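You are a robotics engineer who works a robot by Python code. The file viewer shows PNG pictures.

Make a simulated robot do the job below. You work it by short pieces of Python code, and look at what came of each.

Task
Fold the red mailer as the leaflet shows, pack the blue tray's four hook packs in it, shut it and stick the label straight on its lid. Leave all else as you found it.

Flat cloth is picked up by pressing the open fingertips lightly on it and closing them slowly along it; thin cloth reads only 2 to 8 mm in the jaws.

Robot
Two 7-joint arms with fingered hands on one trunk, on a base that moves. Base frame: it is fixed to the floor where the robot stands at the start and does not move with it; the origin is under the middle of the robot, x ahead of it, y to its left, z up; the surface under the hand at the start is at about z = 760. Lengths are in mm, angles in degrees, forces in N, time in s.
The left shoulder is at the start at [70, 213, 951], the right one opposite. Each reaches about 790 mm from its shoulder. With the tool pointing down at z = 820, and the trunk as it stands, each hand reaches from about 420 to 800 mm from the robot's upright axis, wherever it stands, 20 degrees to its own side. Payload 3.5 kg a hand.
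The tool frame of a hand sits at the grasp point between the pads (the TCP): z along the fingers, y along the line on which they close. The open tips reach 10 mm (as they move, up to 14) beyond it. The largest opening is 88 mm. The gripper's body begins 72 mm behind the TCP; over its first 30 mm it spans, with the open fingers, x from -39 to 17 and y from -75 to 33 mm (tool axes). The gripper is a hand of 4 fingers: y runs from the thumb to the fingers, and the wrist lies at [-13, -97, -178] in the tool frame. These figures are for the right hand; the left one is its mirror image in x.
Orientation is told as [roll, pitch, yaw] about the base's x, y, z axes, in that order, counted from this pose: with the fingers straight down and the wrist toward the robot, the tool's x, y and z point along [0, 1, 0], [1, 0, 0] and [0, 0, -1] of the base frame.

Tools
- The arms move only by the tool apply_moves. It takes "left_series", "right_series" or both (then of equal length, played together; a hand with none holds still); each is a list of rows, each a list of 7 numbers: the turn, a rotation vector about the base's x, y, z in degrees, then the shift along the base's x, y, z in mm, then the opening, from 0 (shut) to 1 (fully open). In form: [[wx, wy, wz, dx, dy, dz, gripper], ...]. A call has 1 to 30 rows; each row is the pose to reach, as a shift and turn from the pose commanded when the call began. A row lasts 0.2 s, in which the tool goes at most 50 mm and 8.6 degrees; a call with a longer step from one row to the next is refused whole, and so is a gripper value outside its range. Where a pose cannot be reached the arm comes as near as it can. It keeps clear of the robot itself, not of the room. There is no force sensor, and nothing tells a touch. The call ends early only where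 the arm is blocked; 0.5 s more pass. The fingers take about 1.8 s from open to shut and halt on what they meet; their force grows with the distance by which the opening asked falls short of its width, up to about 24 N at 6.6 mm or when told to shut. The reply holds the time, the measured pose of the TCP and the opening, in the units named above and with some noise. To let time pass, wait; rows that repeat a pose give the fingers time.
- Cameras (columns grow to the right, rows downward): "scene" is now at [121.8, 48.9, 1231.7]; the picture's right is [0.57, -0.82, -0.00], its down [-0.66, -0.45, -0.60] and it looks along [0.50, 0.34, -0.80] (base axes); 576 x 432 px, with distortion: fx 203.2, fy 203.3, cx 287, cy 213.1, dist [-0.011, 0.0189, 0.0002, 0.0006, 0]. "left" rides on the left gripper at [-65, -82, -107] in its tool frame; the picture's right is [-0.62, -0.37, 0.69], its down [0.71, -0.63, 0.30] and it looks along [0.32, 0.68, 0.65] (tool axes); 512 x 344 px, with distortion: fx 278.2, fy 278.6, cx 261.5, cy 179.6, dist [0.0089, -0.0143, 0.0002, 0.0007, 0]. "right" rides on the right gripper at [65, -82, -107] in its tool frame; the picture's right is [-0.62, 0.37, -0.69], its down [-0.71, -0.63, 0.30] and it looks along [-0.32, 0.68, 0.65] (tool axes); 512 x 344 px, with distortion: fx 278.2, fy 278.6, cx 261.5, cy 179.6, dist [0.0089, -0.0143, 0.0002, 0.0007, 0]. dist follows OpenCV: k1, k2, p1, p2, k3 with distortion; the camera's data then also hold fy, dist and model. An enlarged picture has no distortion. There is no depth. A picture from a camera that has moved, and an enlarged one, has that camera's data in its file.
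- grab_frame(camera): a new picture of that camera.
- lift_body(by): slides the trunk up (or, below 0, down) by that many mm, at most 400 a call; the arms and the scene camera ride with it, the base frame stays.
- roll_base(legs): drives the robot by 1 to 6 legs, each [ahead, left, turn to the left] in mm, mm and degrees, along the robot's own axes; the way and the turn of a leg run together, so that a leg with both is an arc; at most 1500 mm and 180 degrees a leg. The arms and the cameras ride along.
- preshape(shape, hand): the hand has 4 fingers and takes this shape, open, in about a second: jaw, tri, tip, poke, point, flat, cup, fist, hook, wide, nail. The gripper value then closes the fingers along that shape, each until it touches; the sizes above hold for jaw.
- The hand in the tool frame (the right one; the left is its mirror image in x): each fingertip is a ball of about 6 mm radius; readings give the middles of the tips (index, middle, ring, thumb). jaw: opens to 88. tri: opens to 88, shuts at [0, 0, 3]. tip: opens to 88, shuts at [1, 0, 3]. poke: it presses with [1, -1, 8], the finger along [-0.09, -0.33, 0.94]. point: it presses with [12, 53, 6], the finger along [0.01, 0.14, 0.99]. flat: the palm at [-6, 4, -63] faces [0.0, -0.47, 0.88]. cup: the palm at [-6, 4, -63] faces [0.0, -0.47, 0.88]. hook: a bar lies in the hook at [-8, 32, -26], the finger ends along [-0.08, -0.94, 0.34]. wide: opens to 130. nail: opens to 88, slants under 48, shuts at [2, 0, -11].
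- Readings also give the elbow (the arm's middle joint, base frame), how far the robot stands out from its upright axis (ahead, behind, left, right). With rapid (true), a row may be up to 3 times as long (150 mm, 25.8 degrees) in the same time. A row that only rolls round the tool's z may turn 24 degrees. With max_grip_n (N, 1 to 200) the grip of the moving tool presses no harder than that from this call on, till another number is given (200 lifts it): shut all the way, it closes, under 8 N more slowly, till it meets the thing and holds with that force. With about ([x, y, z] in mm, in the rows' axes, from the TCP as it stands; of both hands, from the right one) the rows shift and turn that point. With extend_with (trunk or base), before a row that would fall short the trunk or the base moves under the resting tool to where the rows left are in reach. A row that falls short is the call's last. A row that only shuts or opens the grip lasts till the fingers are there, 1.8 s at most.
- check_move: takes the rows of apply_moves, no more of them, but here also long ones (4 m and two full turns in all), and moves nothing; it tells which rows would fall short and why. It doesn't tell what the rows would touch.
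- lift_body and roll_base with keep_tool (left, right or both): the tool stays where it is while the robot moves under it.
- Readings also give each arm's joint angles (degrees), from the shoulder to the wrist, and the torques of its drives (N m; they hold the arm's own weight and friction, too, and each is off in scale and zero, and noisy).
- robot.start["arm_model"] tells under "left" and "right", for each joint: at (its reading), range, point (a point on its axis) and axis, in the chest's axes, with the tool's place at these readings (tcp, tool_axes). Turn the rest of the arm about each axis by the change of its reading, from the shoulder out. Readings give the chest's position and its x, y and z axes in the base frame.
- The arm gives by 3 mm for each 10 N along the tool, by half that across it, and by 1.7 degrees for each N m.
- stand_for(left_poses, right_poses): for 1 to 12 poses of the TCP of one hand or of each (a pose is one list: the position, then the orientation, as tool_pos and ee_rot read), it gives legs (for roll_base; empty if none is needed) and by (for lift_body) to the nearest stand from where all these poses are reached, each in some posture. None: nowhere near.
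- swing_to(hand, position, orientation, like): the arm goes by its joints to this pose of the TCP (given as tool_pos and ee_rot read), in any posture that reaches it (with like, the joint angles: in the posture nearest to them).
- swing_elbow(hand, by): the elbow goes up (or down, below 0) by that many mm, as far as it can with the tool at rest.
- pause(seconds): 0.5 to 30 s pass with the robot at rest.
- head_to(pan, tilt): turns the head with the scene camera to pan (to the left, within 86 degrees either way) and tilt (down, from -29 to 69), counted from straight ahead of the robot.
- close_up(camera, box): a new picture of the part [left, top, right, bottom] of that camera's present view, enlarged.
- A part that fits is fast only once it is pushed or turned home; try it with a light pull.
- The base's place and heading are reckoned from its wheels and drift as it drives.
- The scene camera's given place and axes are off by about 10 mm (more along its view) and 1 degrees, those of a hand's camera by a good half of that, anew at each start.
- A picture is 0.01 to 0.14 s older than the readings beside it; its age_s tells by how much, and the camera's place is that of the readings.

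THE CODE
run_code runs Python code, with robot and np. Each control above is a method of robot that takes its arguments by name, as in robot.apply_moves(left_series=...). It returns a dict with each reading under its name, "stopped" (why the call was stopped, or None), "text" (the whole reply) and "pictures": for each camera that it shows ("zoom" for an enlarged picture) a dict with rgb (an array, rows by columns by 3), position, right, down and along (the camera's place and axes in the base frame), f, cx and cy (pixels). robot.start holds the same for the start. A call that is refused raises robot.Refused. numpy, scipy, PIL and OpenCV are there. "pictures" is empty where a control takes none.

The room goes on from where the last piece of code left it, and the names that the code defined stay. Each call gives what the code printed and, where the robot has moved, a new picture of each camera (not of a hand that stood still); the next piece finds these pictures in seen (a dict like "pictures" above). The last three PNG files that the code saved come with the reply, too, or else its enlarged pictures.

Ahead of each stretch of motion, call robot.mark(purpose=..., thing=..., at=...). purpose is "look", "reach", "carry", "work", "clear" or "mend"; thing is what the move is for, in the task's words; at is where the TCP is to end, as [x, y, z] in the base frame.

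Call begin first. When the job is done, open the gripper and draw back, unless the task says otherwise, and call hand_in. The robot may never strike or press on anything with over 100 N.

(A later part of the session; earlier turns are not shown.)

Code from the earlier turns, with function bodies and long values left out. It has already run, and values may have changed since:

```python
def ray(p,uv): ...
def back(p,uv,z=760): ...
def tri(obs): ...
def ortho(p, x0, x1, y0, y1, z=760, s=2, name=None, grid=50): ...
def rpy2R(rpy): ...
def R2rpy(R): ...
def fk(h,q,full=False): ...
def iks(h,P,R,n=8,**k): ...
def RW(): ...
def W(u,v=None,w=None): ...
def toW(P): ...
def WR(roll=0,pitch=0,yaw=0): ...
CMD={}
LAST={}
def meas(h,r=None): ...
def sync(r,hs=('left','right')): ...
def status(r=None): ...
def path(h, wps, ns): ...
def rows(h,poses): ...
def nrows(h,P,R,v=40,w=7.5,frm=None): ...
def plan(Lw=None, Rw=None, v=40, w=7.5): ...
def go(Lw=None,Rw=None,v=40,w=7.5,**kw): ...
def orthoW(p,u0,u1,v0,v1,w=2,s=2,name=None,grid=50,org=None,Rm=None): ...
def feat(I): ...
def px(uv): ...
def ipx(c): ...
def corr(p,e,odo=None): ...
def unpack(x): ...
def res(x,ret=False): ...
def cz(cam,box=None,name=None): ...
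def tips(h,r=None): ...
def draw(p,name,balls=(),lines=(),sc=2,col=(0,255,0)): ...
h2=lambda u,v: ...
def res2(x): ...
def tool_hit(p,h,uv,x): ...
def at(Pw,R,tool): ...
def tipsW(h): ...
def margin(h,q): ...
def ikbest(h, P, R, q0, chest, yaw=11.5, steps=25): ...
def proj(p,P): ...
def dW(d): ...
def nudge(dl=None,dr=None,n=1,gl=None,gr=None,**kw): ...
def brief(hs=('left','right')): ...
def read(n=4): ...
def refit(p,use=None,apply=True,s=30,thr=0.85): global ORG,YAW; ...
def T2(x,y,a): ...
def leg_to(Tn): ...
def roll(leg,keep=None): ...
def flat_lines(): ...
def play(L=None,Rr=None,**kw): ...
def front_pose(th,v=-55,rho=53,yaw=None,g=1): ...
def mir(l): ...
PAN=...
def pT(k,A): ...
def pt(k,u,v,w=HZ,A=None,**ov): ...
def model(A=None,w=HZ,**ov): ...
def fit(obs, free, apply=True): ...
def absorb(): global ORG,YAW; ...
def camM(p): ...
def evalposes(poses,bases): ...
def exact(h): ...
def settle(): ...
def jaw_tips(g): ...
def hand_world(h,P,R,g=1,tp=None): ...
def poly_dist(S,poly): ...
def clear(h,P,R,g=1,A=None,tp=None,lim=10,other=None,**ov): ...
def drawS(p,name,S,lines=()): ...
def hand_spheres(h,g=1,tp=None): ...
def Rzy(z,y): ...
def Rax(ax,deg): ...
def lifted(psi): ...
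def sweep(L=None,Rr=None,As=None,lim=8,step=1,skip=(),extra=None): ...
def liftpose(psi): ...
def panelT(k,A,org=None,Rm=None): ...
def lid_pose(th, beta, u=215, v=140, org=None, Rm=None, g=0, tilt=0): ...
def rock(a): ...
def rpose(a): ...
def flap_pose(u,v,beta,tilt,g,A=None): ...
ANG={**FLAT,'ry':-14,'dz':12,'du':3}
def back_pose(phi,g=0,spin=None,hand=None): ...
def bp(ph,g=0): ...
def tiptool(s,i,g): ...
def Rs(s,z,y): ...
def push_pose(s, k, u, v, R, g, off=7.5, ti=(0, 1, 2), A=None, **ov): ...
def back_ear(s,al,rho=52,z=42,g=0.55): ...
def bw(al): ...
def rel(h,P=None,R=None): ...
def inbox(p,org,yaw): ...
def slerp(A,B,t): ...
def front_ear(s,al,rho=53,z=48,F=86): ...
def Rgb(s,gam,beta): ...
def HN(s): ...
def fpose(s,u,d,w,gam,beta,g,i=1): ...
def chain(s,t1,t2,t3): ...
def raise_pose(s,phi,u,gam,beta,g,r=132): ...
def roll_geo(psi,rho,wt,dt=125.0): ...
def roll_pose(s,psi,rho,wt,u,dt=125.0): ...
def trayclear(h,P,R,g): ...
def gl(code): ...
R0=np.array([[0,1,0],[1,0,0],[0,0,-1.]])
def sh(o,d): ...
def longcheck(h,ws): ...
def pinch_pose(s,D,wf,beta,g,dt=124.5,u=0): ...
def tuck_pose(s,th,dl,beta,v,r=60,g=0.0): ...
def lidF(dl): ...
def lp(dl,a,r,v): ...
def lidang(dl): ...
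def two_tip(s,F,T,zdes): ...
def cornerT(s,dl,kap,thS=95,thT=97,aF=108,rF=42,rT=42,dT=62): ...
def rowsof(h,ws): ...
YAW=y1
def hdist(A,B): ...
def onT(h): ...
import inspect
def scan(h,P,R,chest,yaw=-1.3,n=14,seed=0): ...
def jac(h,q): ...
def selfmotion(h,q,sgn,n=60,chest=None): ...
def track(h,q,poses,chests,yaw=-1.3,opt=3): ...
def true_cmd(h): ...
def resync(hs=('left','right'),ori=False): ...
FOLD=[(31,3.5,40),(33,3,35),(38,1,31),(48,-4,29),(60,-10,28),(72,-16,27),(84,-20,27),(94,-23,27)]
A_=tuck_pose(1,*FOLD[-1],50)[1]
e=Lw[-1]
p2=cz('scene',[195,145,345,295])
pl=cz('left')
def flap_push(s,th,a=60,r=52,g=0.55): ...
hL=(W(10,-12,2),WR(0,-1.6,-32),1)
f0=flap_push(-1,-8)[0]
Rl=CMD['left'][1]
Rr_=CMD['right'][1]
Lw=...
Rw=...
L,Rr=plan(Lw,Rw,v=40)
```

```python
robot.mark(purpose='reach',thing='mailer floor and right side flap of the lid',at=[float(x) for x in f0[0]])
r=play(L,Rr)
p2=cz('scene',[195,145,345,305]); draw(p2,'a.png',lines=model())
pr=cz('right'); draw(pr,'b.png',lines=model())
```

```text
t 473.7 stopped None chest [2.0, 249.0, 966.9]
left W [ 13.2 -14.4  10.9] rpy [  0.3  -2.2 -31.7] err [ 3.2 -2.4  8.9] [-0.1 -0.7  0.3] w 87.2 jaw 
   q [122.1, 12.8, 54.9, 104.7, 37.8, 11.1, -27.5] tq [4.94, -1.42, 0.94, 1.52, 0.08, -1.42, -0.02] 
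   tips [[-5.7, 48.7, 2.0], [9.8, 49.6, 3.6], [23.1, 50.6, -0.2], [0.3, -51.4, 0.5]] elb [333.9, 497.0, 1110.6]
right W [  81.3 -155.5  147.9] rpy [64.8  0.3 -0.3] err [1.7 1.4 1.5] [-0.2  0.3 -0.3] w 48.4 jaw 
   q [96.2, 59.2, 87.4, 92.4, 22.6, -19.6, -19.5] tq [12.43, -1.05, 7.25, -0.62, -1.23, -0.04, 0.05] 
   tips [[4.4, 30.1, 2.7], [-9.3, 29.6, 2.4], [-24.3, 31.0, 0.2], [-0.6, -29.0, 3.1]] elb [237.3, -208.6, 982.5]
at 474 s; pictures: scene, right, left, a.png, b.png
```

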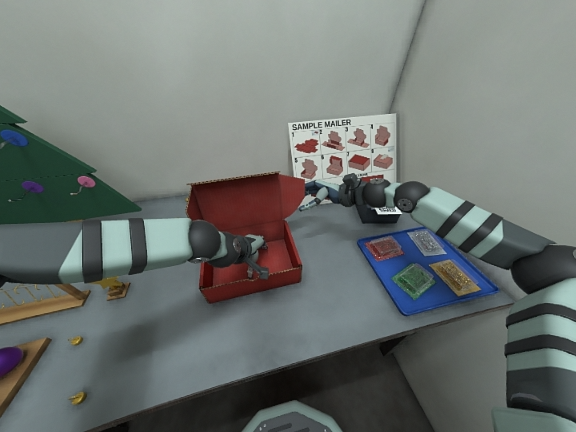

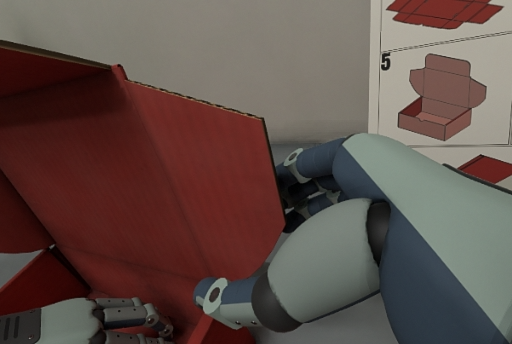

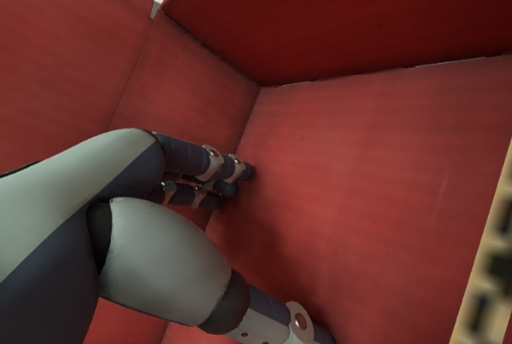

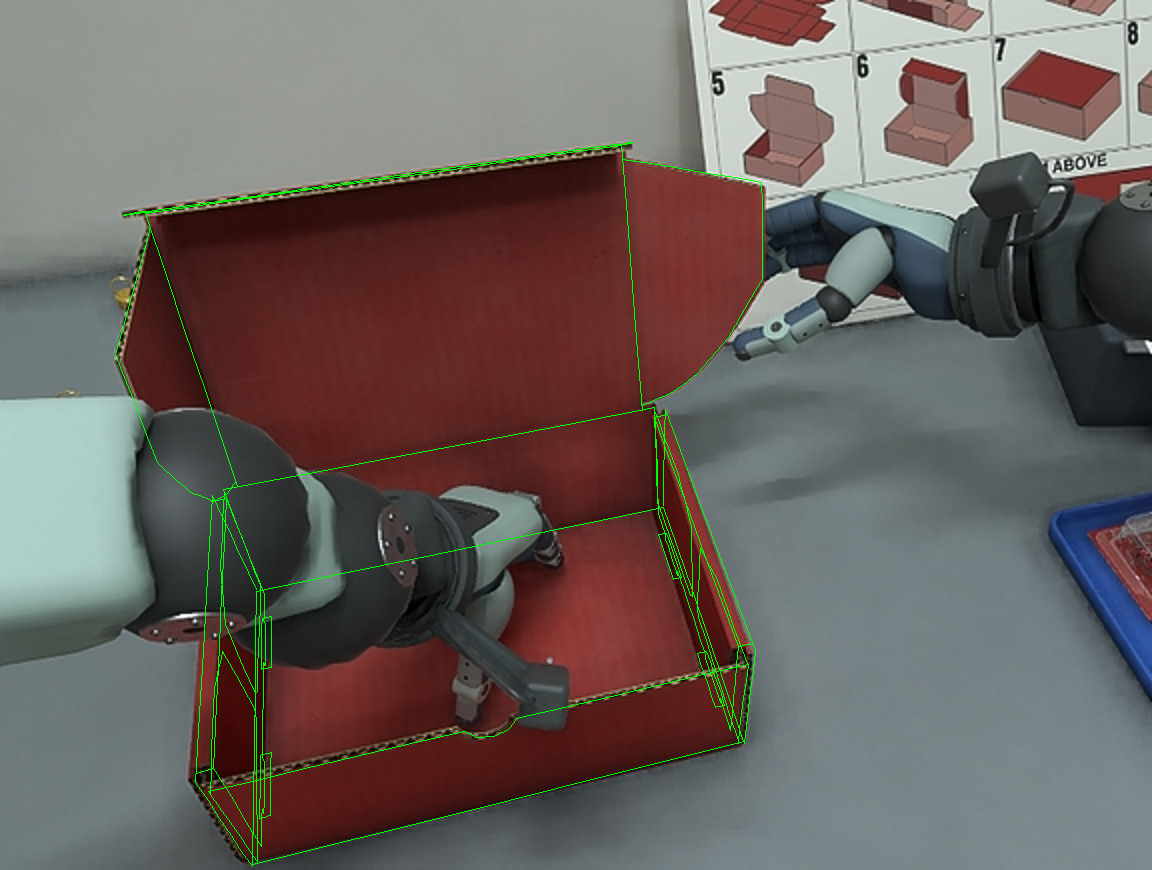

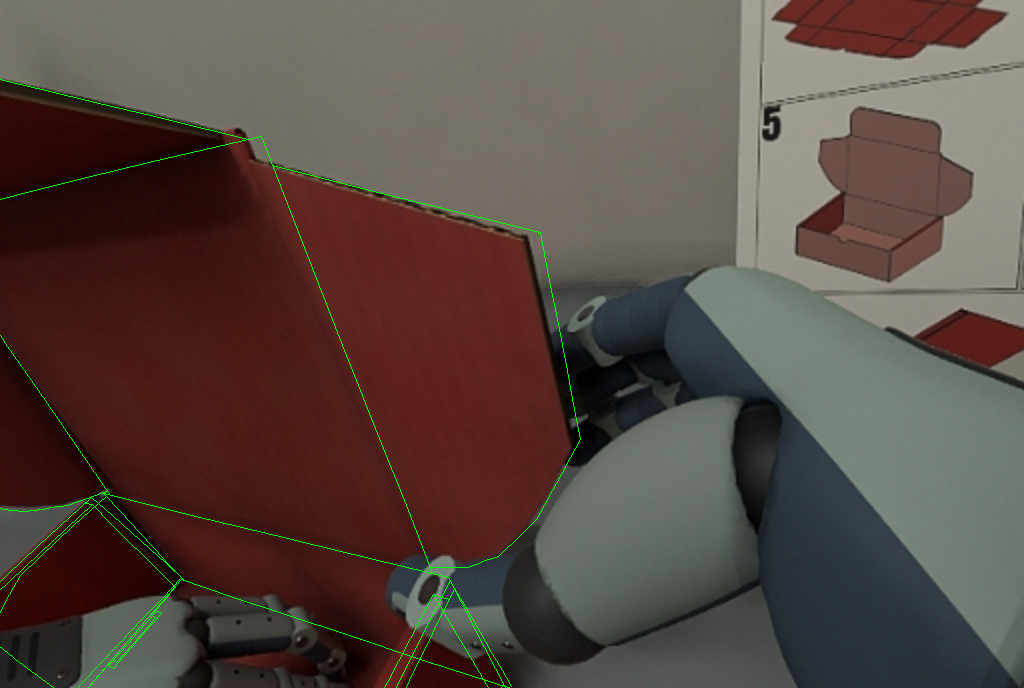

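```python
pa=cz('scene',[355,215,445,305]); draw(pa,'a.png')
pb=cz('scene',[405,215,500,305]); draw(pb,'b.png')
im=ortho.__code__.co_varnames[:ortho.__code__.co_argcount]; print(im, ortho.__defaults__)
```

```text
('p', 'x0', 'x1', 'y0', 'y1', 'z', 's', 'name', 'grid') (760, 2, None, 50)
at 474 s; pictures: a.png, b.png
```

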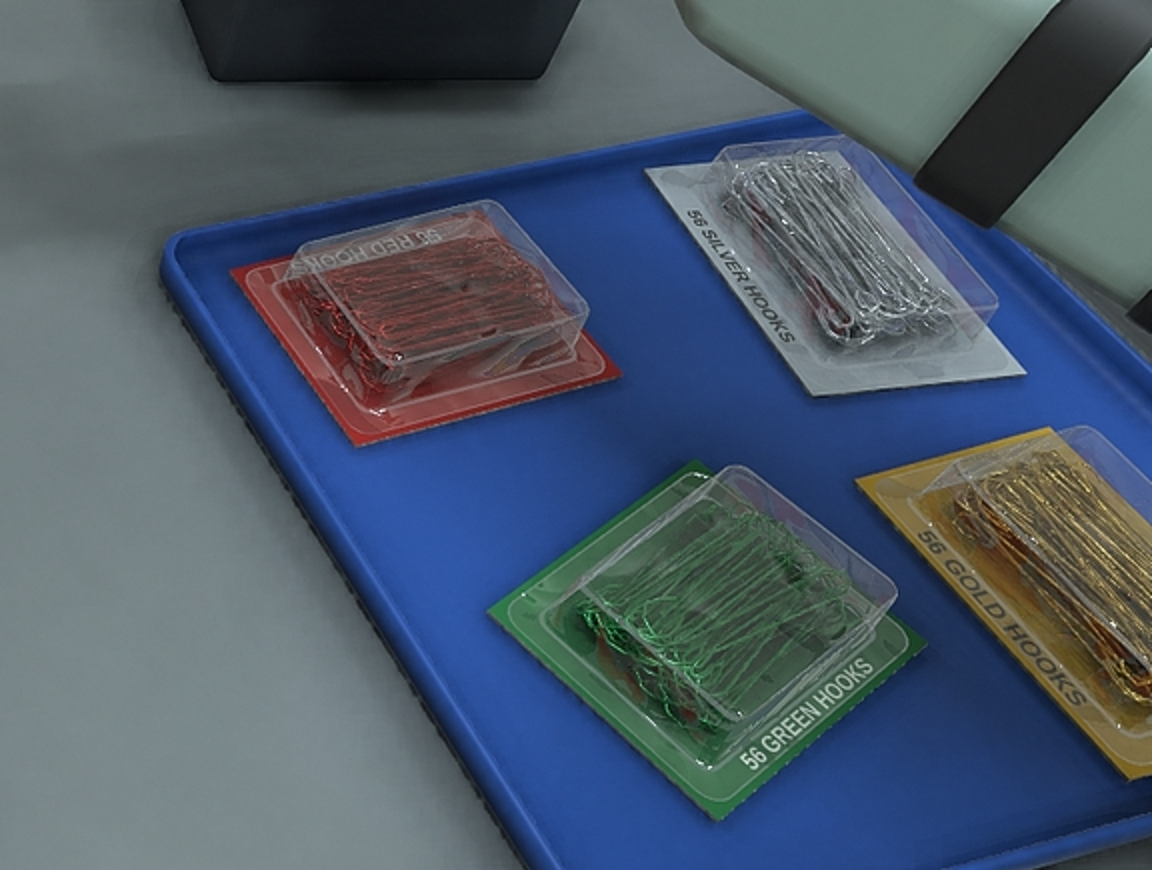

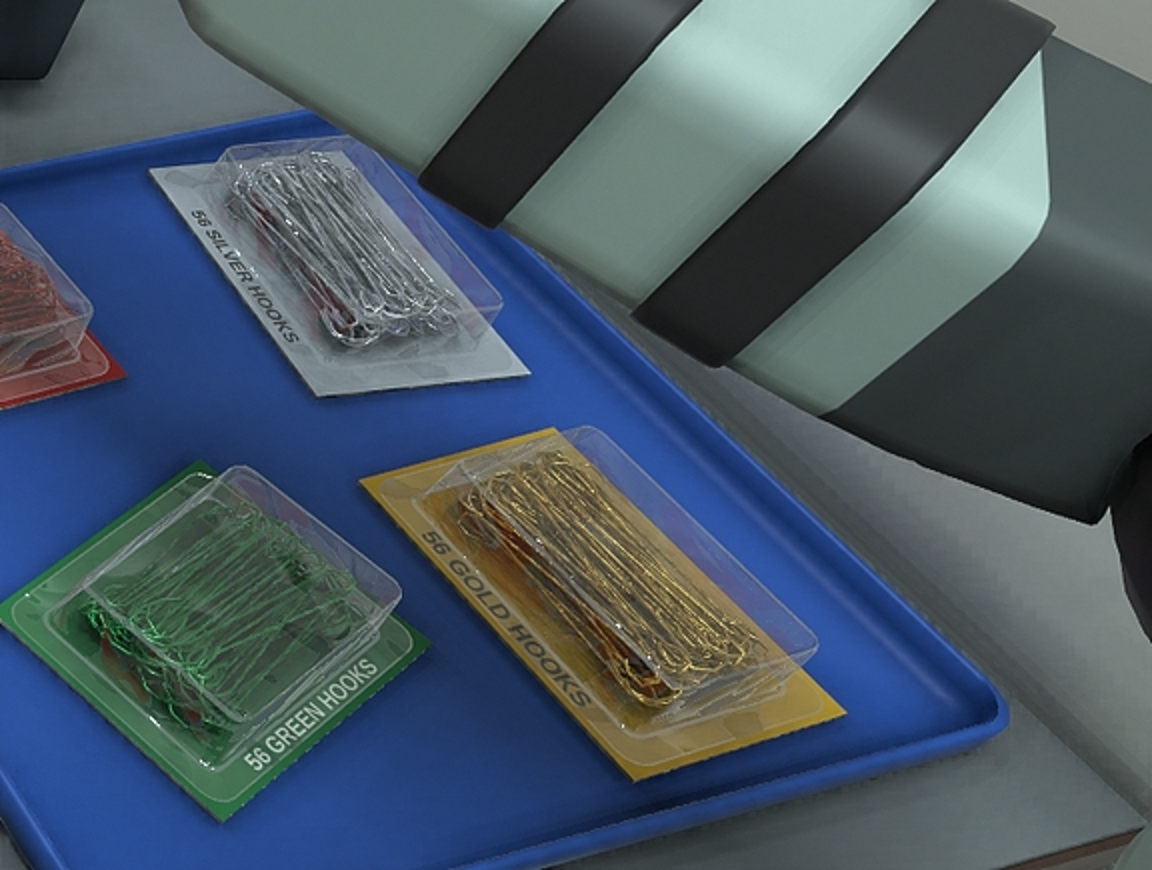

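```python
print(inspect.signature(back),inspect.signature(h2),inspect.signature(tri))
def bk(p,uv,z): return np.array(back(p,h2(uv),z))
try: print(bk(pa,(231,269),764))
except Exception as e_: print('err',e_); 
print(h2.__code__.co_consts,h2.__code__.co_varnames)
cards={'red':(pa,[(231,269),(357,444),(622,376)]),'green':(pa,[(488,613),(718,820),(927,643),(698,460)]),'silver':(pa,[(645,169),(812,395),(1026,373),(838,152)]),'gold':(pb,[(359,481),(635,780),(846,712),(555,428)])}
for k,(p,c) in cards.items():
    X=np.array([bk(p,u,764) for u in c]); print(k,np.round(X[:,:2],1).tolist(),[round(float(np.linalg.norm(X[i+1]-X[i])),1) for i in range(len(X)-1)],[round(float(np.degrees(np.arctan2(*(X[i+1]-X[i])[1::-1]))),1) for i in range(len(X)-1)])
domes={'red':(pa,[(296,243),(395,365),(594,312),(492,198)]),'green':(pa,[(572,590),(742,730),(903,592),(735,460)]),'silver':(pa,[(715,146),(862,330),(1003,305),(848,134)]),'gold':(pb,[(450,460),(675,702),(825,650),(590,422)])}
for z in [779,784,789]:
  for k,(p,c) in domes.items():
    X=np.array([bk(p,u,z) for u in c]); print(z,k,np.round(X[:,:2].mean(0),1).tolist(),[round(float(np.linalg.norm(X[(i+1)%4]-X[i])),1) for i in range(4)])
```

```text
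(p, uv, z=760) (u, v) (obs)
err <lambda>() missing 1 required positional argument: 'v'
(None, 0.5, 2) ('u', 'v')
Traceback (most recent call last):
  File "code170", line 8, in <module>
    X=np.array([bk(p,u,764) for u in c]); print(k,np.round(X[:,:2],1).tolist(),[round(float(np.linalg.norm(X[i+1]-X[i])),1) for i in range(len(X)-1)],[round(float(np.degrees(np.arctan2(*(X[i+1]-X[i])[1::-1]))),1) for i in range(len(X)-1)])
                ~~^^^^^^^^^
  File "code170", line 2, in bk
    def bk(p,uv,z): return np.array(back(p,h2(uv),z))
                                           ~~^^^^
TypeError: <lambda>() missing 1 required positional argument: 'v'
at 474 s; pictures: none, as the robot has not moved
```

```python
def bk(p,uv,z): return np.array(back(p,h2(*uv),z))
for k,(p,c) in cards.items():
    X=np.array([bk(p,u,764) for u in c]); print(k,np.round(X[:,:2],1).tolist(),[round(float(np.linalg.norm(X[i+1]-X[i])),1) for i in range(len(X)-1)],[round(float(np.degrees(np.arctan2(*(X[i+1]-X[i])[1::-1]))),1) for i in range(len(X)-1)])
domes={'red':(pa,[(296,243),(395,365),(594,312),(492,198)]),'green':(pa,[(572,590),(742,730),(903,592),(735,460)]),'silver':(pa,[(715,146),(862,330),(1003,305),(848,134)]),'gold':(pb,[(450,460),(675,702),(825,650),(590,422)])}
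for z in [779,784,789]:
  for k,(p,c) in domes.items():
    X=np.array([bk(p,u,z) for u in c]); print(z,k,np.round(X[:,:2].mean(0),1).tolist(),[round(float(np.linalg.norm(X[(i+1)%4]-X[i])),1) for i in range(4)])
print(np.round([bk(pa,u,772) for u in [(160,240),(820,108)]]+[bk(pb,(1012,715),772)]))
```

```text
red [[509.6, -108.0], [439.6, -110.8], [442.7, -203.7]] [70.1, 93.0] [-177.8, -88.1]
green [[381.0, -115.5], [315.5, -137.8], [344.8, -227.0], [410.7, -205.9]] [69.2, 93.9, 69.3] [-161.2, -71.8, 17.7]
silver [[516.1, -267.0], [422.8, -255.4], [414.4, -325.1], [507.3, -336.3]] [94.0, 70.2, 93.6] [172.9, -96.9, -6.8]
gold [[393.8, -245.8], [299.8, -249.1], [302.2, -319.0], [395.8, -316.4]] [94.0, 70.0, 93.6] [-178.0, -88.0, 1.6]
779 red [480.4, -161.3] [50.3, 70.9, 48.9, 72.1]
779 green [364.9, -175.8] [48.6, 73.6, 49.6, 76.1]
779 silver [468.6, -301.5] [77.5, 49.2, 73.5, 47.3]
779 gold [349.8, -287.5] [76.1, 50.9, 74.8, 49.6]
784 red [477.1, -157.4] [49.8, 70.2, 48.4, 71.3]
784 green [362.8, -171.7] [48.1, 72.8, 49.1, 75.3]
784 silver [465.5, -296.1] [76.7, 48.7, 72.7, 46.9]
784 gold [347.8, -282.2] [75.4, 50.4, 74.0, 49.1]
789 red [473.9, -153.4] [49.3, 69.4, 47.9, 70.6]
789 green [360.8, -167.6] [47.6, 72.1, 48.6, 74.5]
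789 silver [462.3, -290.8] [75.9, 48.2, 72.0, 46.4]
789 gold [345.9, -277.0] [74.6, 49.9, 73.2, 48.6]
[[ 521.  -87.  772.]
 [ 521. -336.  772.]
 [ 289. -352.  772.]]
at 474 s; pictures: none, as the robot has not moved
```

```python
Rw=[flap_push(-1,t)[0] for t in [0,6,12,25,37,50,65,80,88,94]]
L,Rr=plan(None,Rw,v=18)
robot.mark(purpose='work',thing='right side flap of the lid',at=[float(x) for x in Rw[-1][0]])
r=play(L,Rr)
A_=flap_push(-1,94)[1]
p2=cz('scene',[195,145,345,305]); draw(p2,'a.png',lines=model(**A_))
pr=cz('right'); draw(pr,'b.png',lines=model(**A_))
```

```text
t 476.4 stopped None chest [2.0, 249.0, 968.5]
left W [ 12.4 -15.   10.6] rpy [  0.3  -2.2 -31.8] err [ 2.4 -3.   8.6] [-0.1 -0.7  0.2] w 82.4 jaw 
   q [122.0, 12.9, 54.8, 104.7, 37.6, 11.2, -27.8] tq [5.21, -2.64, 1.63, 0.5, -0.23, -1.21, 0.08] 
   tips [[-5.7, 48.7, 2.0], [9.4, 50.3, 3.6], [23.1, 50.6, -0.2], [0.3, -50.5, 1.8]] elb [333.4, 496.4, 1110.5]
right W [  -3.3 -116.5  144.4] rpy [62.8 -0.2 -1.7] err [1.3 0.1 0.1] [ 0.1  0.4 -0.6] w 47.7 jaw 
   q [96.1, 68.9, 89.9, 118.3, 25.0, -3.1, -13.6] tq [9.48, -2.47, 6.42, 0.27, -1.51, -0.43, 0.0] 
   tips [[5.0, 28.7, 3.5], [-9.3, 29.6, 2.4], [-24.3, 31.0, 0.2], [-0.2, -31.4, 2.4]] elb [192.5, -233.0, 985.6]
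at 476 s; pictures: scene, right, left, a.png, b.png
```

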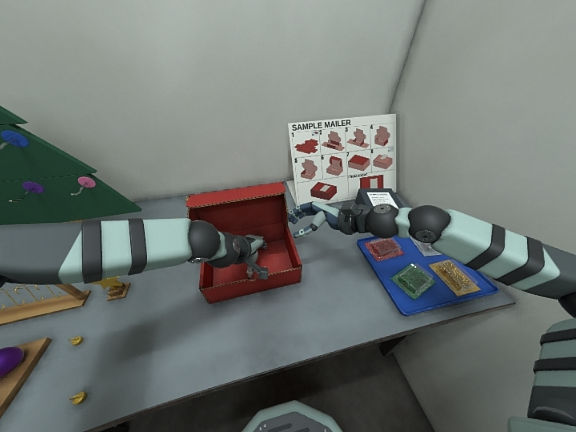

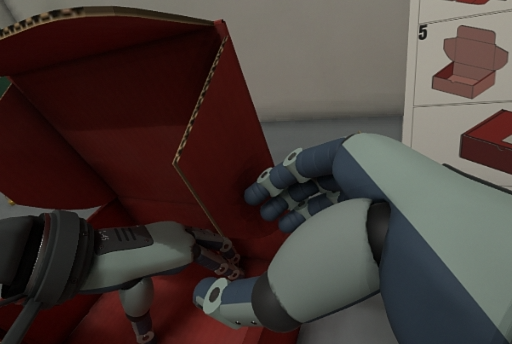

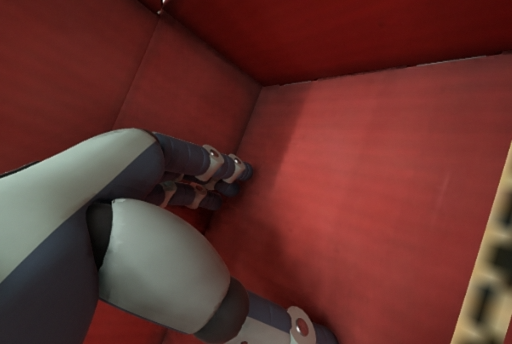

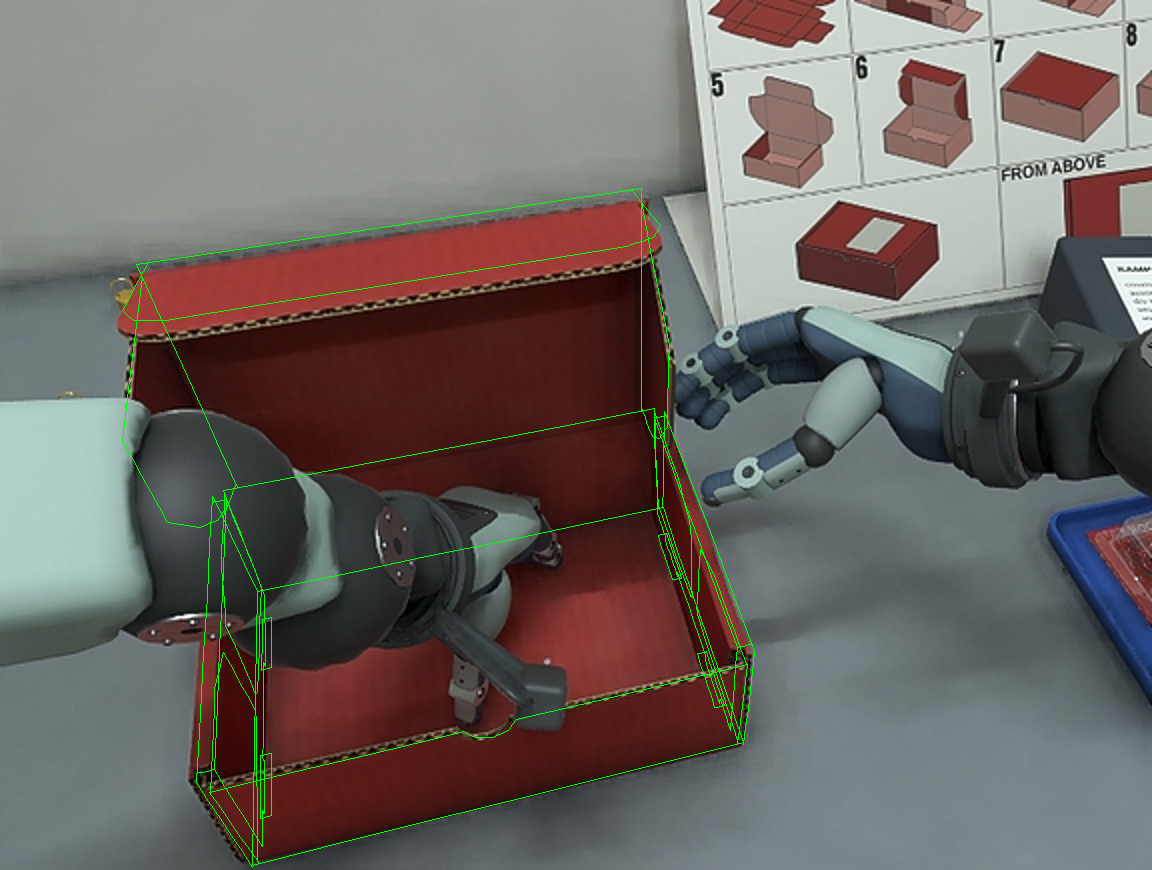

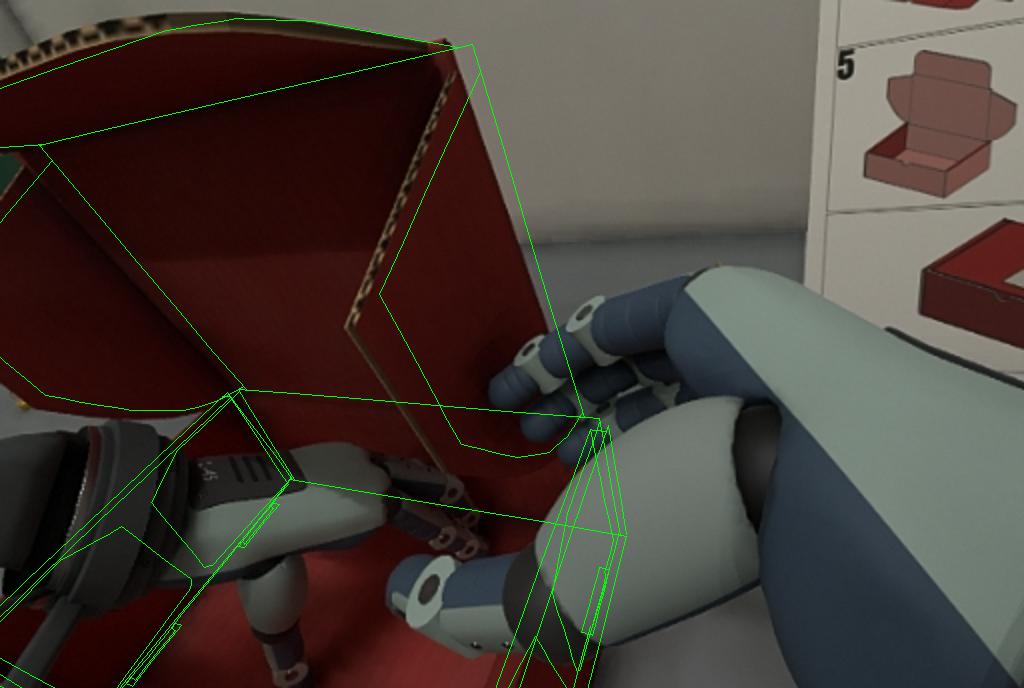

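```python
ANG['LR']=72
def pack_pose_W(u,v,w,beta=90,g=0.56,yaw=0):
    R=RW()@Rax(np.array([0,0,1.]),yaw)@RW().T@Rgb(-1,0,beta)
    return (W(u,v,w)-R@np.array([-4,0,3.5]),R,g)
for lid in [6,-6]:
  for b in [90,84]:
    print('lid',lid,'beta',b)
    for u,v,w,g in [(34,50,14,0.56),(34,50,14,0.65),(34,-50,14,0.65),(28,-50,60,0.56),(10,-50,105,0.56),(-36,-50,14,0.65),(-36,50,14,0.65),(-36,-120,108,0.56)]:
        o=pack_pose_W(u,v,w,b,g); c=clear('right',*o,lim=14,lid=lid); print('  ',(u,v,w,g),{k:x for k,x in c.items() if not k.startswith(('floor','table'))})
```

```text
lid 6 beta 90
   (34, 50, 14, 0.56) {'B:tip': -1, 'B:finger': -1}
   (34, 50, 14, 0.65) {'B:tip': -2, 'B:finger': -2, 'lid:finger': 14}
   (34, -50, 14, 0.65) {'B:tip': -2, 'B:finger': -2, 'lid:finger': 14}
   (28, -50, 60, 0.56) {'B:tip': 11, 'B:finger': 12, 'lid:tip': 7, 'lid:finger': 7}
   (10, -50, 105, 0.56) {}
   (-36, -50, 14, 0.65) {'F:tip': -6, 'F:finger': -6, 'F:palm': -2}
   (-36, 50, 14, 0.65) {'F:tip': -6, 'F:finger': -6, 'F:palm': -2}
   (-36, -120, 108, 0.56) {'LR:tip': 7, 'LR:finger': 7}
lid 6 beta 84
   (34, 50, 14, 0.56) {'B:tip': 3, 'B:finger': 3}
   (34, 50, 14, 0.65) {'B:tip': 2, 'B:finger': 2}
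   (34, -50, 14, 0.65) {'B:tip': 2, 'B:finger': 2}
   (28, -50, 60, 0.56) {'lid:tip': 10, 'lid:finger': 10}
   (10, -50, 105, 0.56) {}
   (-36, -50, 14, 0.65) {'F:tip': -9, 'F:finger': -9, 'F:palm': -8}
   (-36, 50, 14, 0.65) {'F:tip': -9, 'F:finger': -9, 'F:palm': -8}
   (-36, -120, 108, 0.56) {'LR:tip': 9, 'LR:finger': 9}
lid -6 beta 90
   (34, 50, 14, 0.56) {'B:tip': -1, 'B:finger': -1}
   (34, 50, 14, 0.65) {'B:tip': -2, 'B:finger': -2, 'lid:finger': 14}
   (34, -50, 14, 0.65) {'B:tip': -2, 'B:finger': -2, 'lid:finger': 14}
   (28, -50, 60, 0.56) {'B:tip': 11, 'B:finger': 12, 'lid:tip': 9, 'lid:finger': 9}
   (10, -50, 105, 0.56) {}
   (-36, -50, 14, 0.65) {'F:tip': -6, 'F:finger': -6, 'F:palm': -2}
   (-36, 50, 14, 0.65) {'F:tip': -6, 'F:finger': -6, 'F:palm': -2}
   (-36, -120, 108, 0.56) {}
lid -6 beta 84
   (34, 50, 14, 0.56) {'B:tip': 3, 'B:finger': 3}
   (34, 50, 14, 0.65) {'B:tip': 2, 'B:finger': 2}
   (34, -50, 14, 0.65) {'B:tip': 2, 'B:finger': 2}
   (28, -50, 60, 0.56) {'lid:tip': 14, 'lid:finger': 14}
   (10, -50, 105, 0.56) {}
   (-36, -50, 14, 0.65) {'F:tip': -9, 'F:finger': -9, 'F:palm': -8}
   (-36, 50, 14, 0.65) {'F:tip': -9, 'F:finger': -9, 'F:palm': -8}
   (-36, -120, 108, 0.56) {}
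at 476 s; pictures: none, as the robot has not moved
```

```python
def arm_spheres(h,q,chest,yaw=-1.3):
    Z=Rax(np.array([0,0,1.]),yaw); pts=(Z@fk(h,q,True)[2].T).T+chest
    S_=[np.r_[pts[5],45],np.r_[pts[4],48],np.r_[pts[3],58]]+[np.r_[pts[4]+(pts[3]-pts[4])*t,43] for t in (0.25,0.5,0.75)]
    return np.array(S_)
def arm_clear(h,q,chest,**ov):
    S_=arm_spheres(h,q,chest); out={}
    for k,poly in zip(PAN,model(**ov)):
        d=np.array(poly_dist(S_[:,:3],np.array(poly)))-S_[:,3]-1.5
        if d.min()<30: out[k]=round(float(d.min()))
    return out
def packR(yaw,lean=0,beta=90):
    return Rax(np.array([0,0,1.]),yaw)@Rax(np.array([0,1.,0]),-(90-beta))@Rax(np.array([1.,0,0]),lean)@R0
def ppose(C,R,g,x0=-4): return (np.array(C,float)-R@np.array([x0,0,3.3]),R,g)
ch=np.array(LAST['r']['chest position']); qR=np.array(LAST['r']['right_joint angles'])
for lean in [0,12,-12]:
  Rf=packR(90+YAW,lean); print('lean',lean,'z',np.round(Rf[:,2],2))
  for lid in [6,-6]:
    seq=[(-60,-200,112),(-48,-120,112),(-45,-48,112),(-45,46,112),(-38,46,60),(-38,46,15),(-38,-48,15),(-38,-48,60)]
    poses=[ppose(W(*c),Rf,0.88) for c in seq]
    tr=track('right',qR,[(poses[0][0],slerp(CMD['right'][1],Rf,t)) for t in np.linspace(0,1,10)]+[p[:2] for p in poses],[ch]*18)[10:]
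    for c,o,(q,el) in zip(seq,poses,tr):
        cc={k:x for k,x in clear('right',*o,lim=12,lid=lid).items() if not k.startswith(('floor','table'))}
        if lean>=0: print('  ',lid,c,cc,arm_clear('right',q,ch,lid=lid))
```

```text
lean 0 z [ 0.  0. -1.]
Traceback (most recent call last):
  File "code174", line 23, in <module>
    if lean>=0: print('  ',lid,c,cc,arm_clear('right',q,ch,lid=lid))
                                    ~~~~~~~~~^^^^^^^^^^^^^^^^^^^^^^
  File "code174", line 8, in arm_clear
    d=np.array(poly_dist(S_[:,:3],np.array(poly)))-S_[:,3]-1.5
               ~~~~~~~~~^^^^^^^^^^^^^^^^^^^^^^^^^
  File "code52", line 40, in poly_dist
    return np.hypot(din,q@n)-S[:,3]-1.5
                             ~^^^^^
IndexError: index 3 is out of bounds for axis 1 with size 3
at 476 s; pictures: none, as the robot has not moved
```

```python
def arm_clear(h,q,chest,**ov):
    S_=arm_spheres(h,q,chest); out={}
    for k,poly in zip(PAN,model(**ov)):
        d=np.array(poly_dist(S_,np.array(poly)))
        if d.min()<30: out[k]=round(float(d.min()))
    return out
for lean in [0,12,-12]:
  Rf=packR(90+YAW,lean); print('lean',lean,'z',np.round(Rf[:,2],2))
  if Rf[0,2]<-0.05: continue
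  for lid in [6,-6]:
    seq=[(-60,-200,112),(-48,-120,112),(-45,-48,112),(-45,46,112),(-38,46,60),(-38,46,15),(-38,-48,15),(-38,-48,60)]
    poses=[ppose(W(*c),Rf,0.88) for c in seq]
    tr=track('right',qR,[(poses[0][0],slerp(CMD['right'][1],Rf,t)) for t in np.linspace(0,1,10)]+[p[:2] for p in poses],[ch]*18)[10:]
    for c,o,(q,el) in zip(seq,poses,tr):
        cc={k:x for k,x in clear('right',*o,lim=12,lid=lid).items() if not k.startswith(('floor','table'))}
        print('  ',lid,c,cc,arm_clear('right',q,ch,lid=lid))
```

```text
lean 0 z [ 0.  0. -1.]
   6 (-60, -200, 112) {} {}
   6 (-48, -120, 112) {} {}
   6 (-45, -48, 112) {'T:wrist': 10} {}
   6 (-45, 46, 112) {'T:wrist': 7} {'T': 10}
   6 (-38, 46, 60) {'T:wrist': 0} {'T': -5}
   6 (-38, 46, 15) {} {'T': 19}
   6 (-38, -48, 15) {'FR:tip': 9, 'FR:finger': 9, 'LR:wrist': 3, 'IR:tip': 7, 'IR:finger': 7} {'LR': -2}
   6 (-38, -48, 60) {'FR:tip': 10, 'FR:finger': 11, 'LR:wrist': 7, 'PR:tip': 8, 'PR:finger': 8, 'IR:tip': 8, 'IR:finger': 8} {'LR': 13, 'T': 19}
   -6 (-60, -200, 112) {} {}
   -6 (-48, -120, 112) {} {}
   -6 (-45, -48, 112) {} {}
   -6 (-45, 46, 112) {} {}
   -6 (-38, 46, 60) {} {}
   -6 (-38, 46, 15) {} {}
   -6 (-38, -48, 15) {'FR:tip': 9, 'FR:finger': 9, 'IR:tip': 7, 'IR:finger': 7} {'LR': 20}
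   -6 (-38, -48, 60) {'FR:tip': 10, 'FR:finger': 11, 'PR:tip': 8, 'PR:finger': 8, 'IR:tip': 8, 'IR:finger': 8} {'LR': 29}
lean 12 z [-0.21 -0.01 -0.98]
lean -12 z [ 0.21  0.01 -0.98]
   6 (-60, -200, 112) {} {}
   6 (-48, -120, 112) {} {}
   6 (-45, -48, 112) {} {}
   6 (-45, 46, 112) {} {}
   6 (-38, 46, 60) {} {}
   6 (-38, 46, 15) {'F:finger': 11, 'F:palm': 9} {}
   6 (-38, -48, 15) {'F:finger': 11, 'F:palm': 9, 'FR:tip': 9, 'FR:finger': 9, 'IR:tip': 7, 'IR:finger': 7} {}
   6 (-38, -48, 60) {'FR:tip': 10, 'FR:finger': 10, 'PR:tip': 8, 'PR:finger': 8, 'IR:tip': 8, 'IR:finger': 8} {}
   -6 (-60, -200, 112) {} {}
   -6 (-48, -120, 112) {} {}
   -6 (-45, -48, 112) {} {}
   -6 (-45, 46, 112) {} {}
   -6 (-38, 46, 60) {} {}
   -6 (-38, 46, 15) {'F:finger': 11, 'F:palm': 9} {}
   -6 (-38, -48, 15) {'F:finger': 11, 'F:palm': 9, 'FR:tip': 9, 'FR:finger': 9, 'IR:tip': 7, 'IR:finger': 7} {}
   -6 (-38, -48, 60) {'FR:tip': 10, 'FR:finger': 10, 'PR:tip': 8, 'PR:finger': 8, 'IR:tip': 8, 'IR:finger': 8} {}
at 476 s; pictures: none, as the robot has not moved
```

```python
ANG['lid']=6; ANG['LR']=72
PK={'red':(476.2,-156.0,1.9),'green':(363,-171.5,18.2),'silver':(465.3,-296,-6.9),'gold':(347.9,-282.6,1.8)}
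x,y,a=PK['red']; Rg=packR(a,0,86)
Rr_=CMD['right'][1]; Rl=CMD['left'][1]
wL=cornerT(1,0,25,60,60)[0]; wL=(wL[0]+RW()@np.array([-30,130,-10.]),wL[1],1)
Rw=[(W(-2,-135,146),Rr_,0.55),(W(-4,-165,148),Rr_,0.55),(W(-20,-270,140),slerp(Rr_,Rg,0.5),0.65),ppose([x,y+12,850],slerp(Rr_,Rg,0.92),0.72),ppose([x,y,812],Rg,0.72)]
Lw=[CMD['left'][:],(W(4,-10,30),Rl,1),(W(-22,10,140),slerp(Rl,wL[1],0.15),1),(W(-55,140,205),slerp(Rl,wL[1],0.62),1),wL]
Lw[0]=tuple(Lw[0])
L,Rr=plan(Lw,Rw,v=42); sweep(L,Rr,lim=20)
r=play(L,Rr,check=True)
qL=np.array(LAST['r']['left_joint angles'])
tr=track('left',qL,[p[:2] for p in L],[ch]*len(L)); print([arm_clear('left',q,ch) for q,_ in tr]); print(np.round(tr[-1][0]),np.round(tr[-1][1]))
```

```text
24 rows; closest (mm,row): {'l floor:tip': (-7, 0), 'l floor:finger': (16, 0), 'l F:cam': (17, 0), 'l B:tip': (7, 0), 'l B:finger': (12, 0), 'l table:tip': (-6, 0), 'l table:finger': (19, 0), 'r LR:tip': (-3, 0), 'l LL:tip': (2, 10), 'l LL:finger': (2, 10), 'l LL:palm': (20, 9)}
every row is in reach
left fingertips at the last pose, as now bent (base frame): [[526.0, 508.0, 941.0], [514.0, 501.0, 934.0], [501.0, 498.0, 930.0], [522.0, 436.0, 1011.0]]
right fingertips at the last pose, as now bent (base frame): [[505.0, -146.0, 815.0], [506.0, -160.0, 815.0], [508.0, -174.0, 818.0], [445.0, -153.0, 810.0]]
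[{}, {}, {}, {}, {}, {}, {}, {}, {}, {}, {}, {}, {}, {}, {}, {}, {}, {}, {}, {}, {}, {}, {}, {}]
[154.  42.  50. 105.  69. -24.  83.] [ 195.  638. 1172.]
at 476 s; pictures: scene
```

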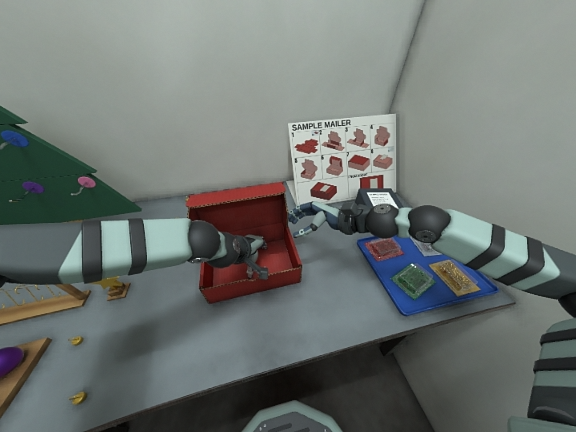

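```python
Lw=[Lw[0],(W(4,-10,30),Rl,1),(W(-42,5,135),slerp(Rl,wL[1],0.15),1),(W(-85,140,205),slerp(Rl,wL[1],0.62),1),wL]
L,Rr=plan(Lw,Rw,v=42); sweep(L,Rr,lim=20)
t_=robot.check_move(left_series=rowsof('left',L),right_series=rowsof('right',Rr))['text']; print(t_[:80])
assert t_.startswith('every row')
robot.mark(purpose='reach',thing='red hook pack',at=[float(c) for c in ppose([x,y,776],Rg,0.72)[0]])
r=play(L,Rr)
pr=cz('right'); 
def packlines(k,z=764,zt=784):
    x,y,a=PK[k]; lx,ly=((35,47) if k in('red','green') else (47,35)); dx,dy=((24,36) if k in('red','green') else (36,24)); Z=Rax(np.array([0,0,1.]),a)
    return [[np.array([x,y,zz])+Z@np.array([i*p,j*q,0]) for i,j in [(1,1),(1,-1),(-1,-1),(-1,1),(1,1)]] for p,q,zz in [(lx,ly,z),(dx,dy,zt)]]
draw(pr,'a.png',lines=sum([packlines(k) for k in PK],[]))
p2=cz('scene',[175,145,325,305]); draw(p2,'b.png',lines=model())
```

```text
24 rows; closest (mm,row): {'l floor:tip': (-7, 0), 'l floor:finger': (16, 0), 'l F:cam': (17, 0), 'l B:tip': (7, 0), 'l B:finger': (12, 0), 'l table:tip': (-6, 0), 'l table:finger': (19, 0), 'r LR:tip': (-3, 0), 'l F:tip': (11, 4)}
every row is in reach
left fingertips at the last pose, as now bent (base frame)
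t 482.4 stopped None chest [4.0, 249.4, 967.5]
left W [ 19.  228.8 215.9] rpy [-33.4  45.3  89.8] err [-1.4 -0.9  0.3] [-0.1  0.1 -0.3] w 81.6 jaw 
   q [153.1, 43.7, 53.8, 105.9, 72.5, -23.2, 83.2] tq [9.84, -4.07, 4.44, -3.56, -0.27, 0.25, 0.02] 
   tips [[-5.7, 48.7, 2.0], [9.4, 50.3, 3.6], [23.1, 50.6, -0.2], [-0.3, -49.4, 1.1]] elb [199.6, 646.4, 1162.3]
right W [ -40.8 -392.2   56.6] rpy [ 0.3 -4.1  0.2] err [0.5 0.6 0.8] [ 0.3 -0.1 -0.2] w 63.6 jaw 
   q [115.4, 83.3, 80.1, 111.9, 65.7, 9.2, -65.8] tq [7.18, -4.14, 6.57, -0.63, -0.83, 0.13, 0.09] 
   tips [[4.7, 37.8, 2.9], [-10.3, 37.1, 2.4], [-23.0, 38.3, -0.6], [0.1, -38.2, 3.0]] elb [122.0, -254.3, 990.3]
at 484 s; pictures: scene, right, left, a.png, b.png
```

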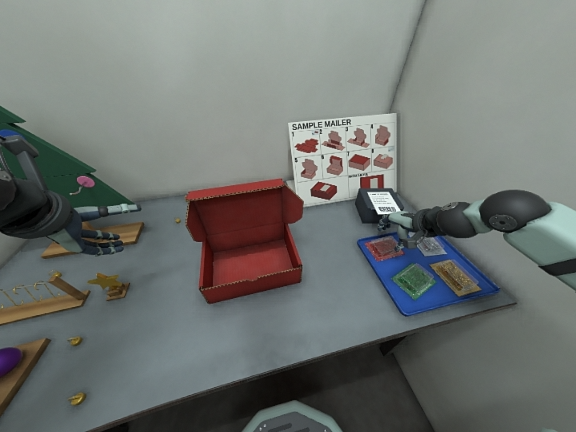

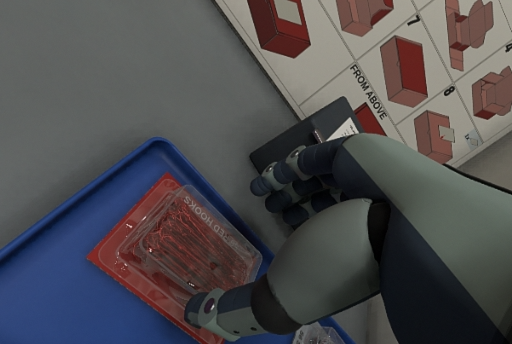

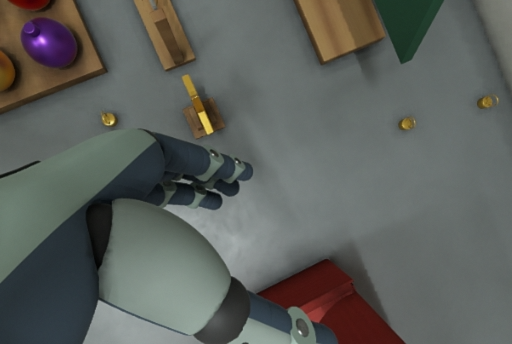

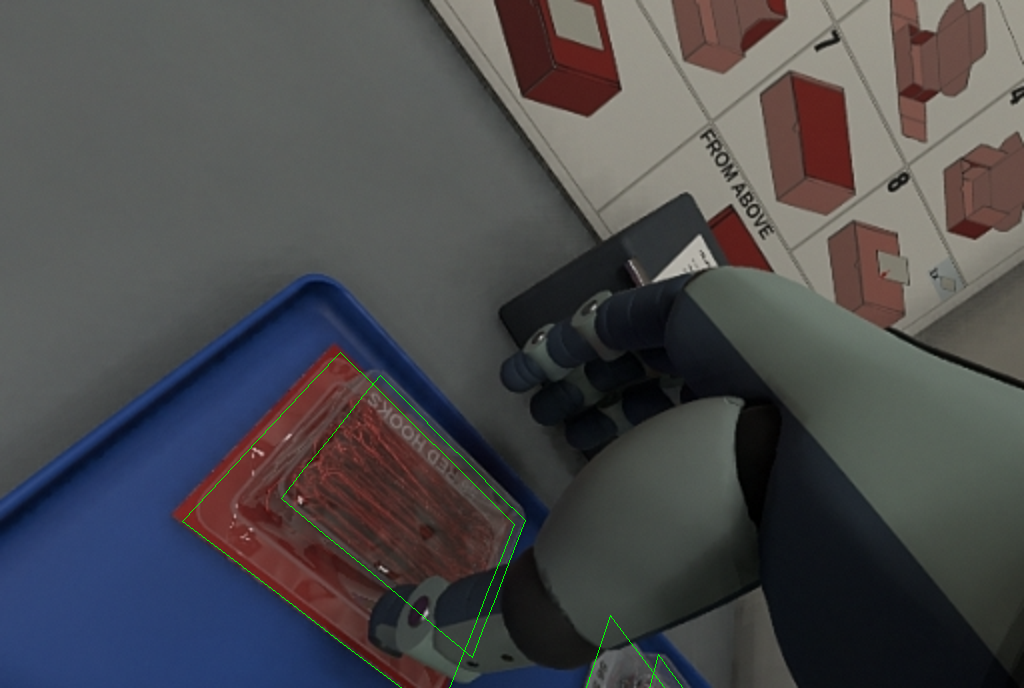

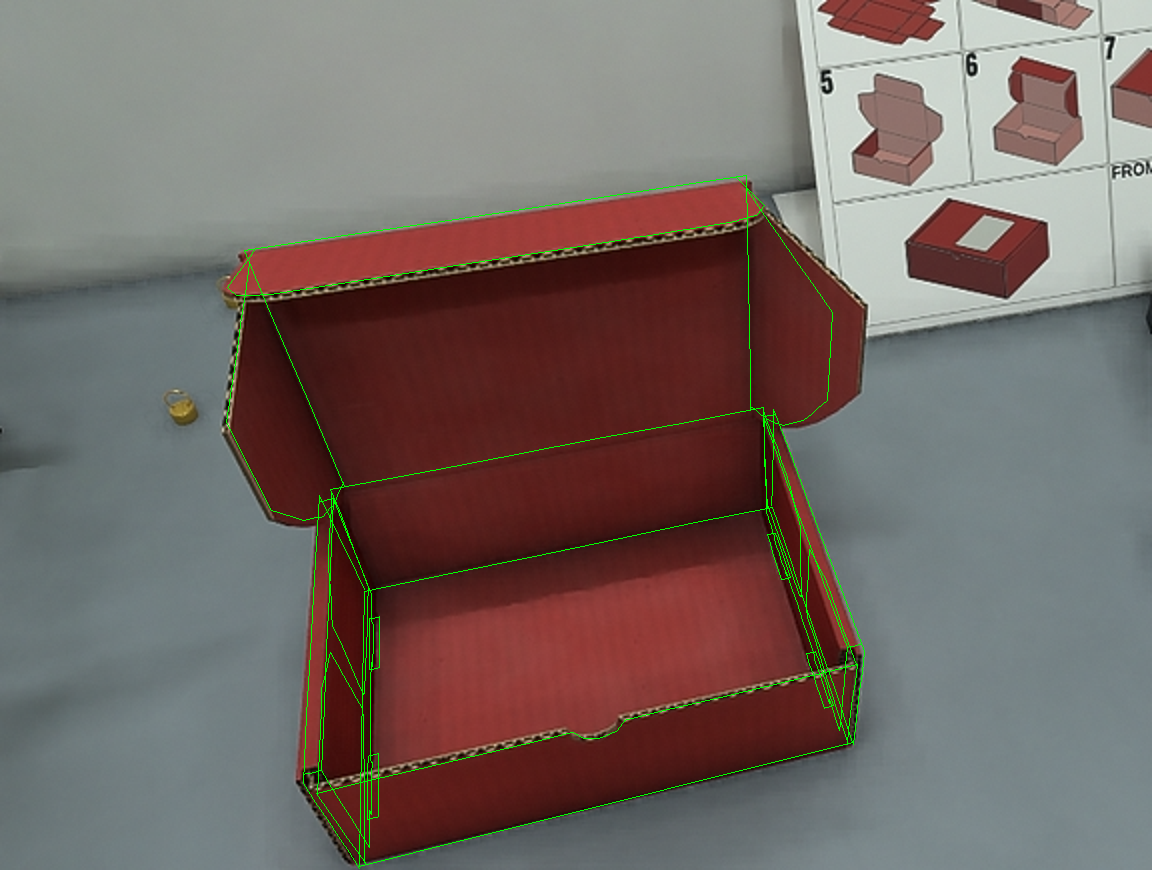

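```python
ANG['LR']=60; ANG['lid']=7
x,y,a=PK['red']; y+=2.5; Rg=packR(a,0,86)
Rw=[ppose([x,y,790],Rg,0.72),ppose([x,y,776],Rg,0.72)]
L,Rr=plan(None,Rw,v=25)
r=play(L,Rr,quiet=True)
L,Rr=plan(None,[ppose([x,y,776],Rg,0.0)]); r=play(L,Rr,max_grip_n=10)
pr=cz('right'); draw(pr,'a.png')
```

```text
t 488.8 stopped None chest [4.0, 249.4, 967.5]
left W [ 19.2 228.9 215.8] rpy [-33.4  45.3  89.8] err [-1.2 -0.8  0.2] [-0.1  0.1 -0.3] w 81.6 jaw 
   q [153.1, 43.7, 53.8, 105.9, 72.5, -23.2, 83.2] tq [9.51, -4.05, 4.4, -3.68, -0.35, 0.25, -0.02] 
   tips [[-5.7, 48.7, 2.0], [9.4, 50.3, 3.6], [23.1, 50.6, -0.2], [-0.3, -49.4, 1.1]] elb [199.6, 646.4, 1162.3]
right W [ -40.4 -391.5   19.4] rpy [ 0.3 -4.1  0.2] err [ 0.8 -1.1 -0.4] [ 0.3 -0.1 -0.2] w 46.9 jaw 
   q [111.3, 84.6, 76.2, 113.0, 58.3, 12.3, -67.7] tq [6.84, -4.27, 6.51, -0.63, -0.9, 0.14, 0.05] 
   tips [[4.6, 27.9, 3.5], [-8.7, 27.9, 2.6], [-22.9, 28.4, 0.7], [0.2, -32.6, 3.4]] elb [114.7, -258.5, 981.9]
at 490 s; pictures: scene, right, a.png
```

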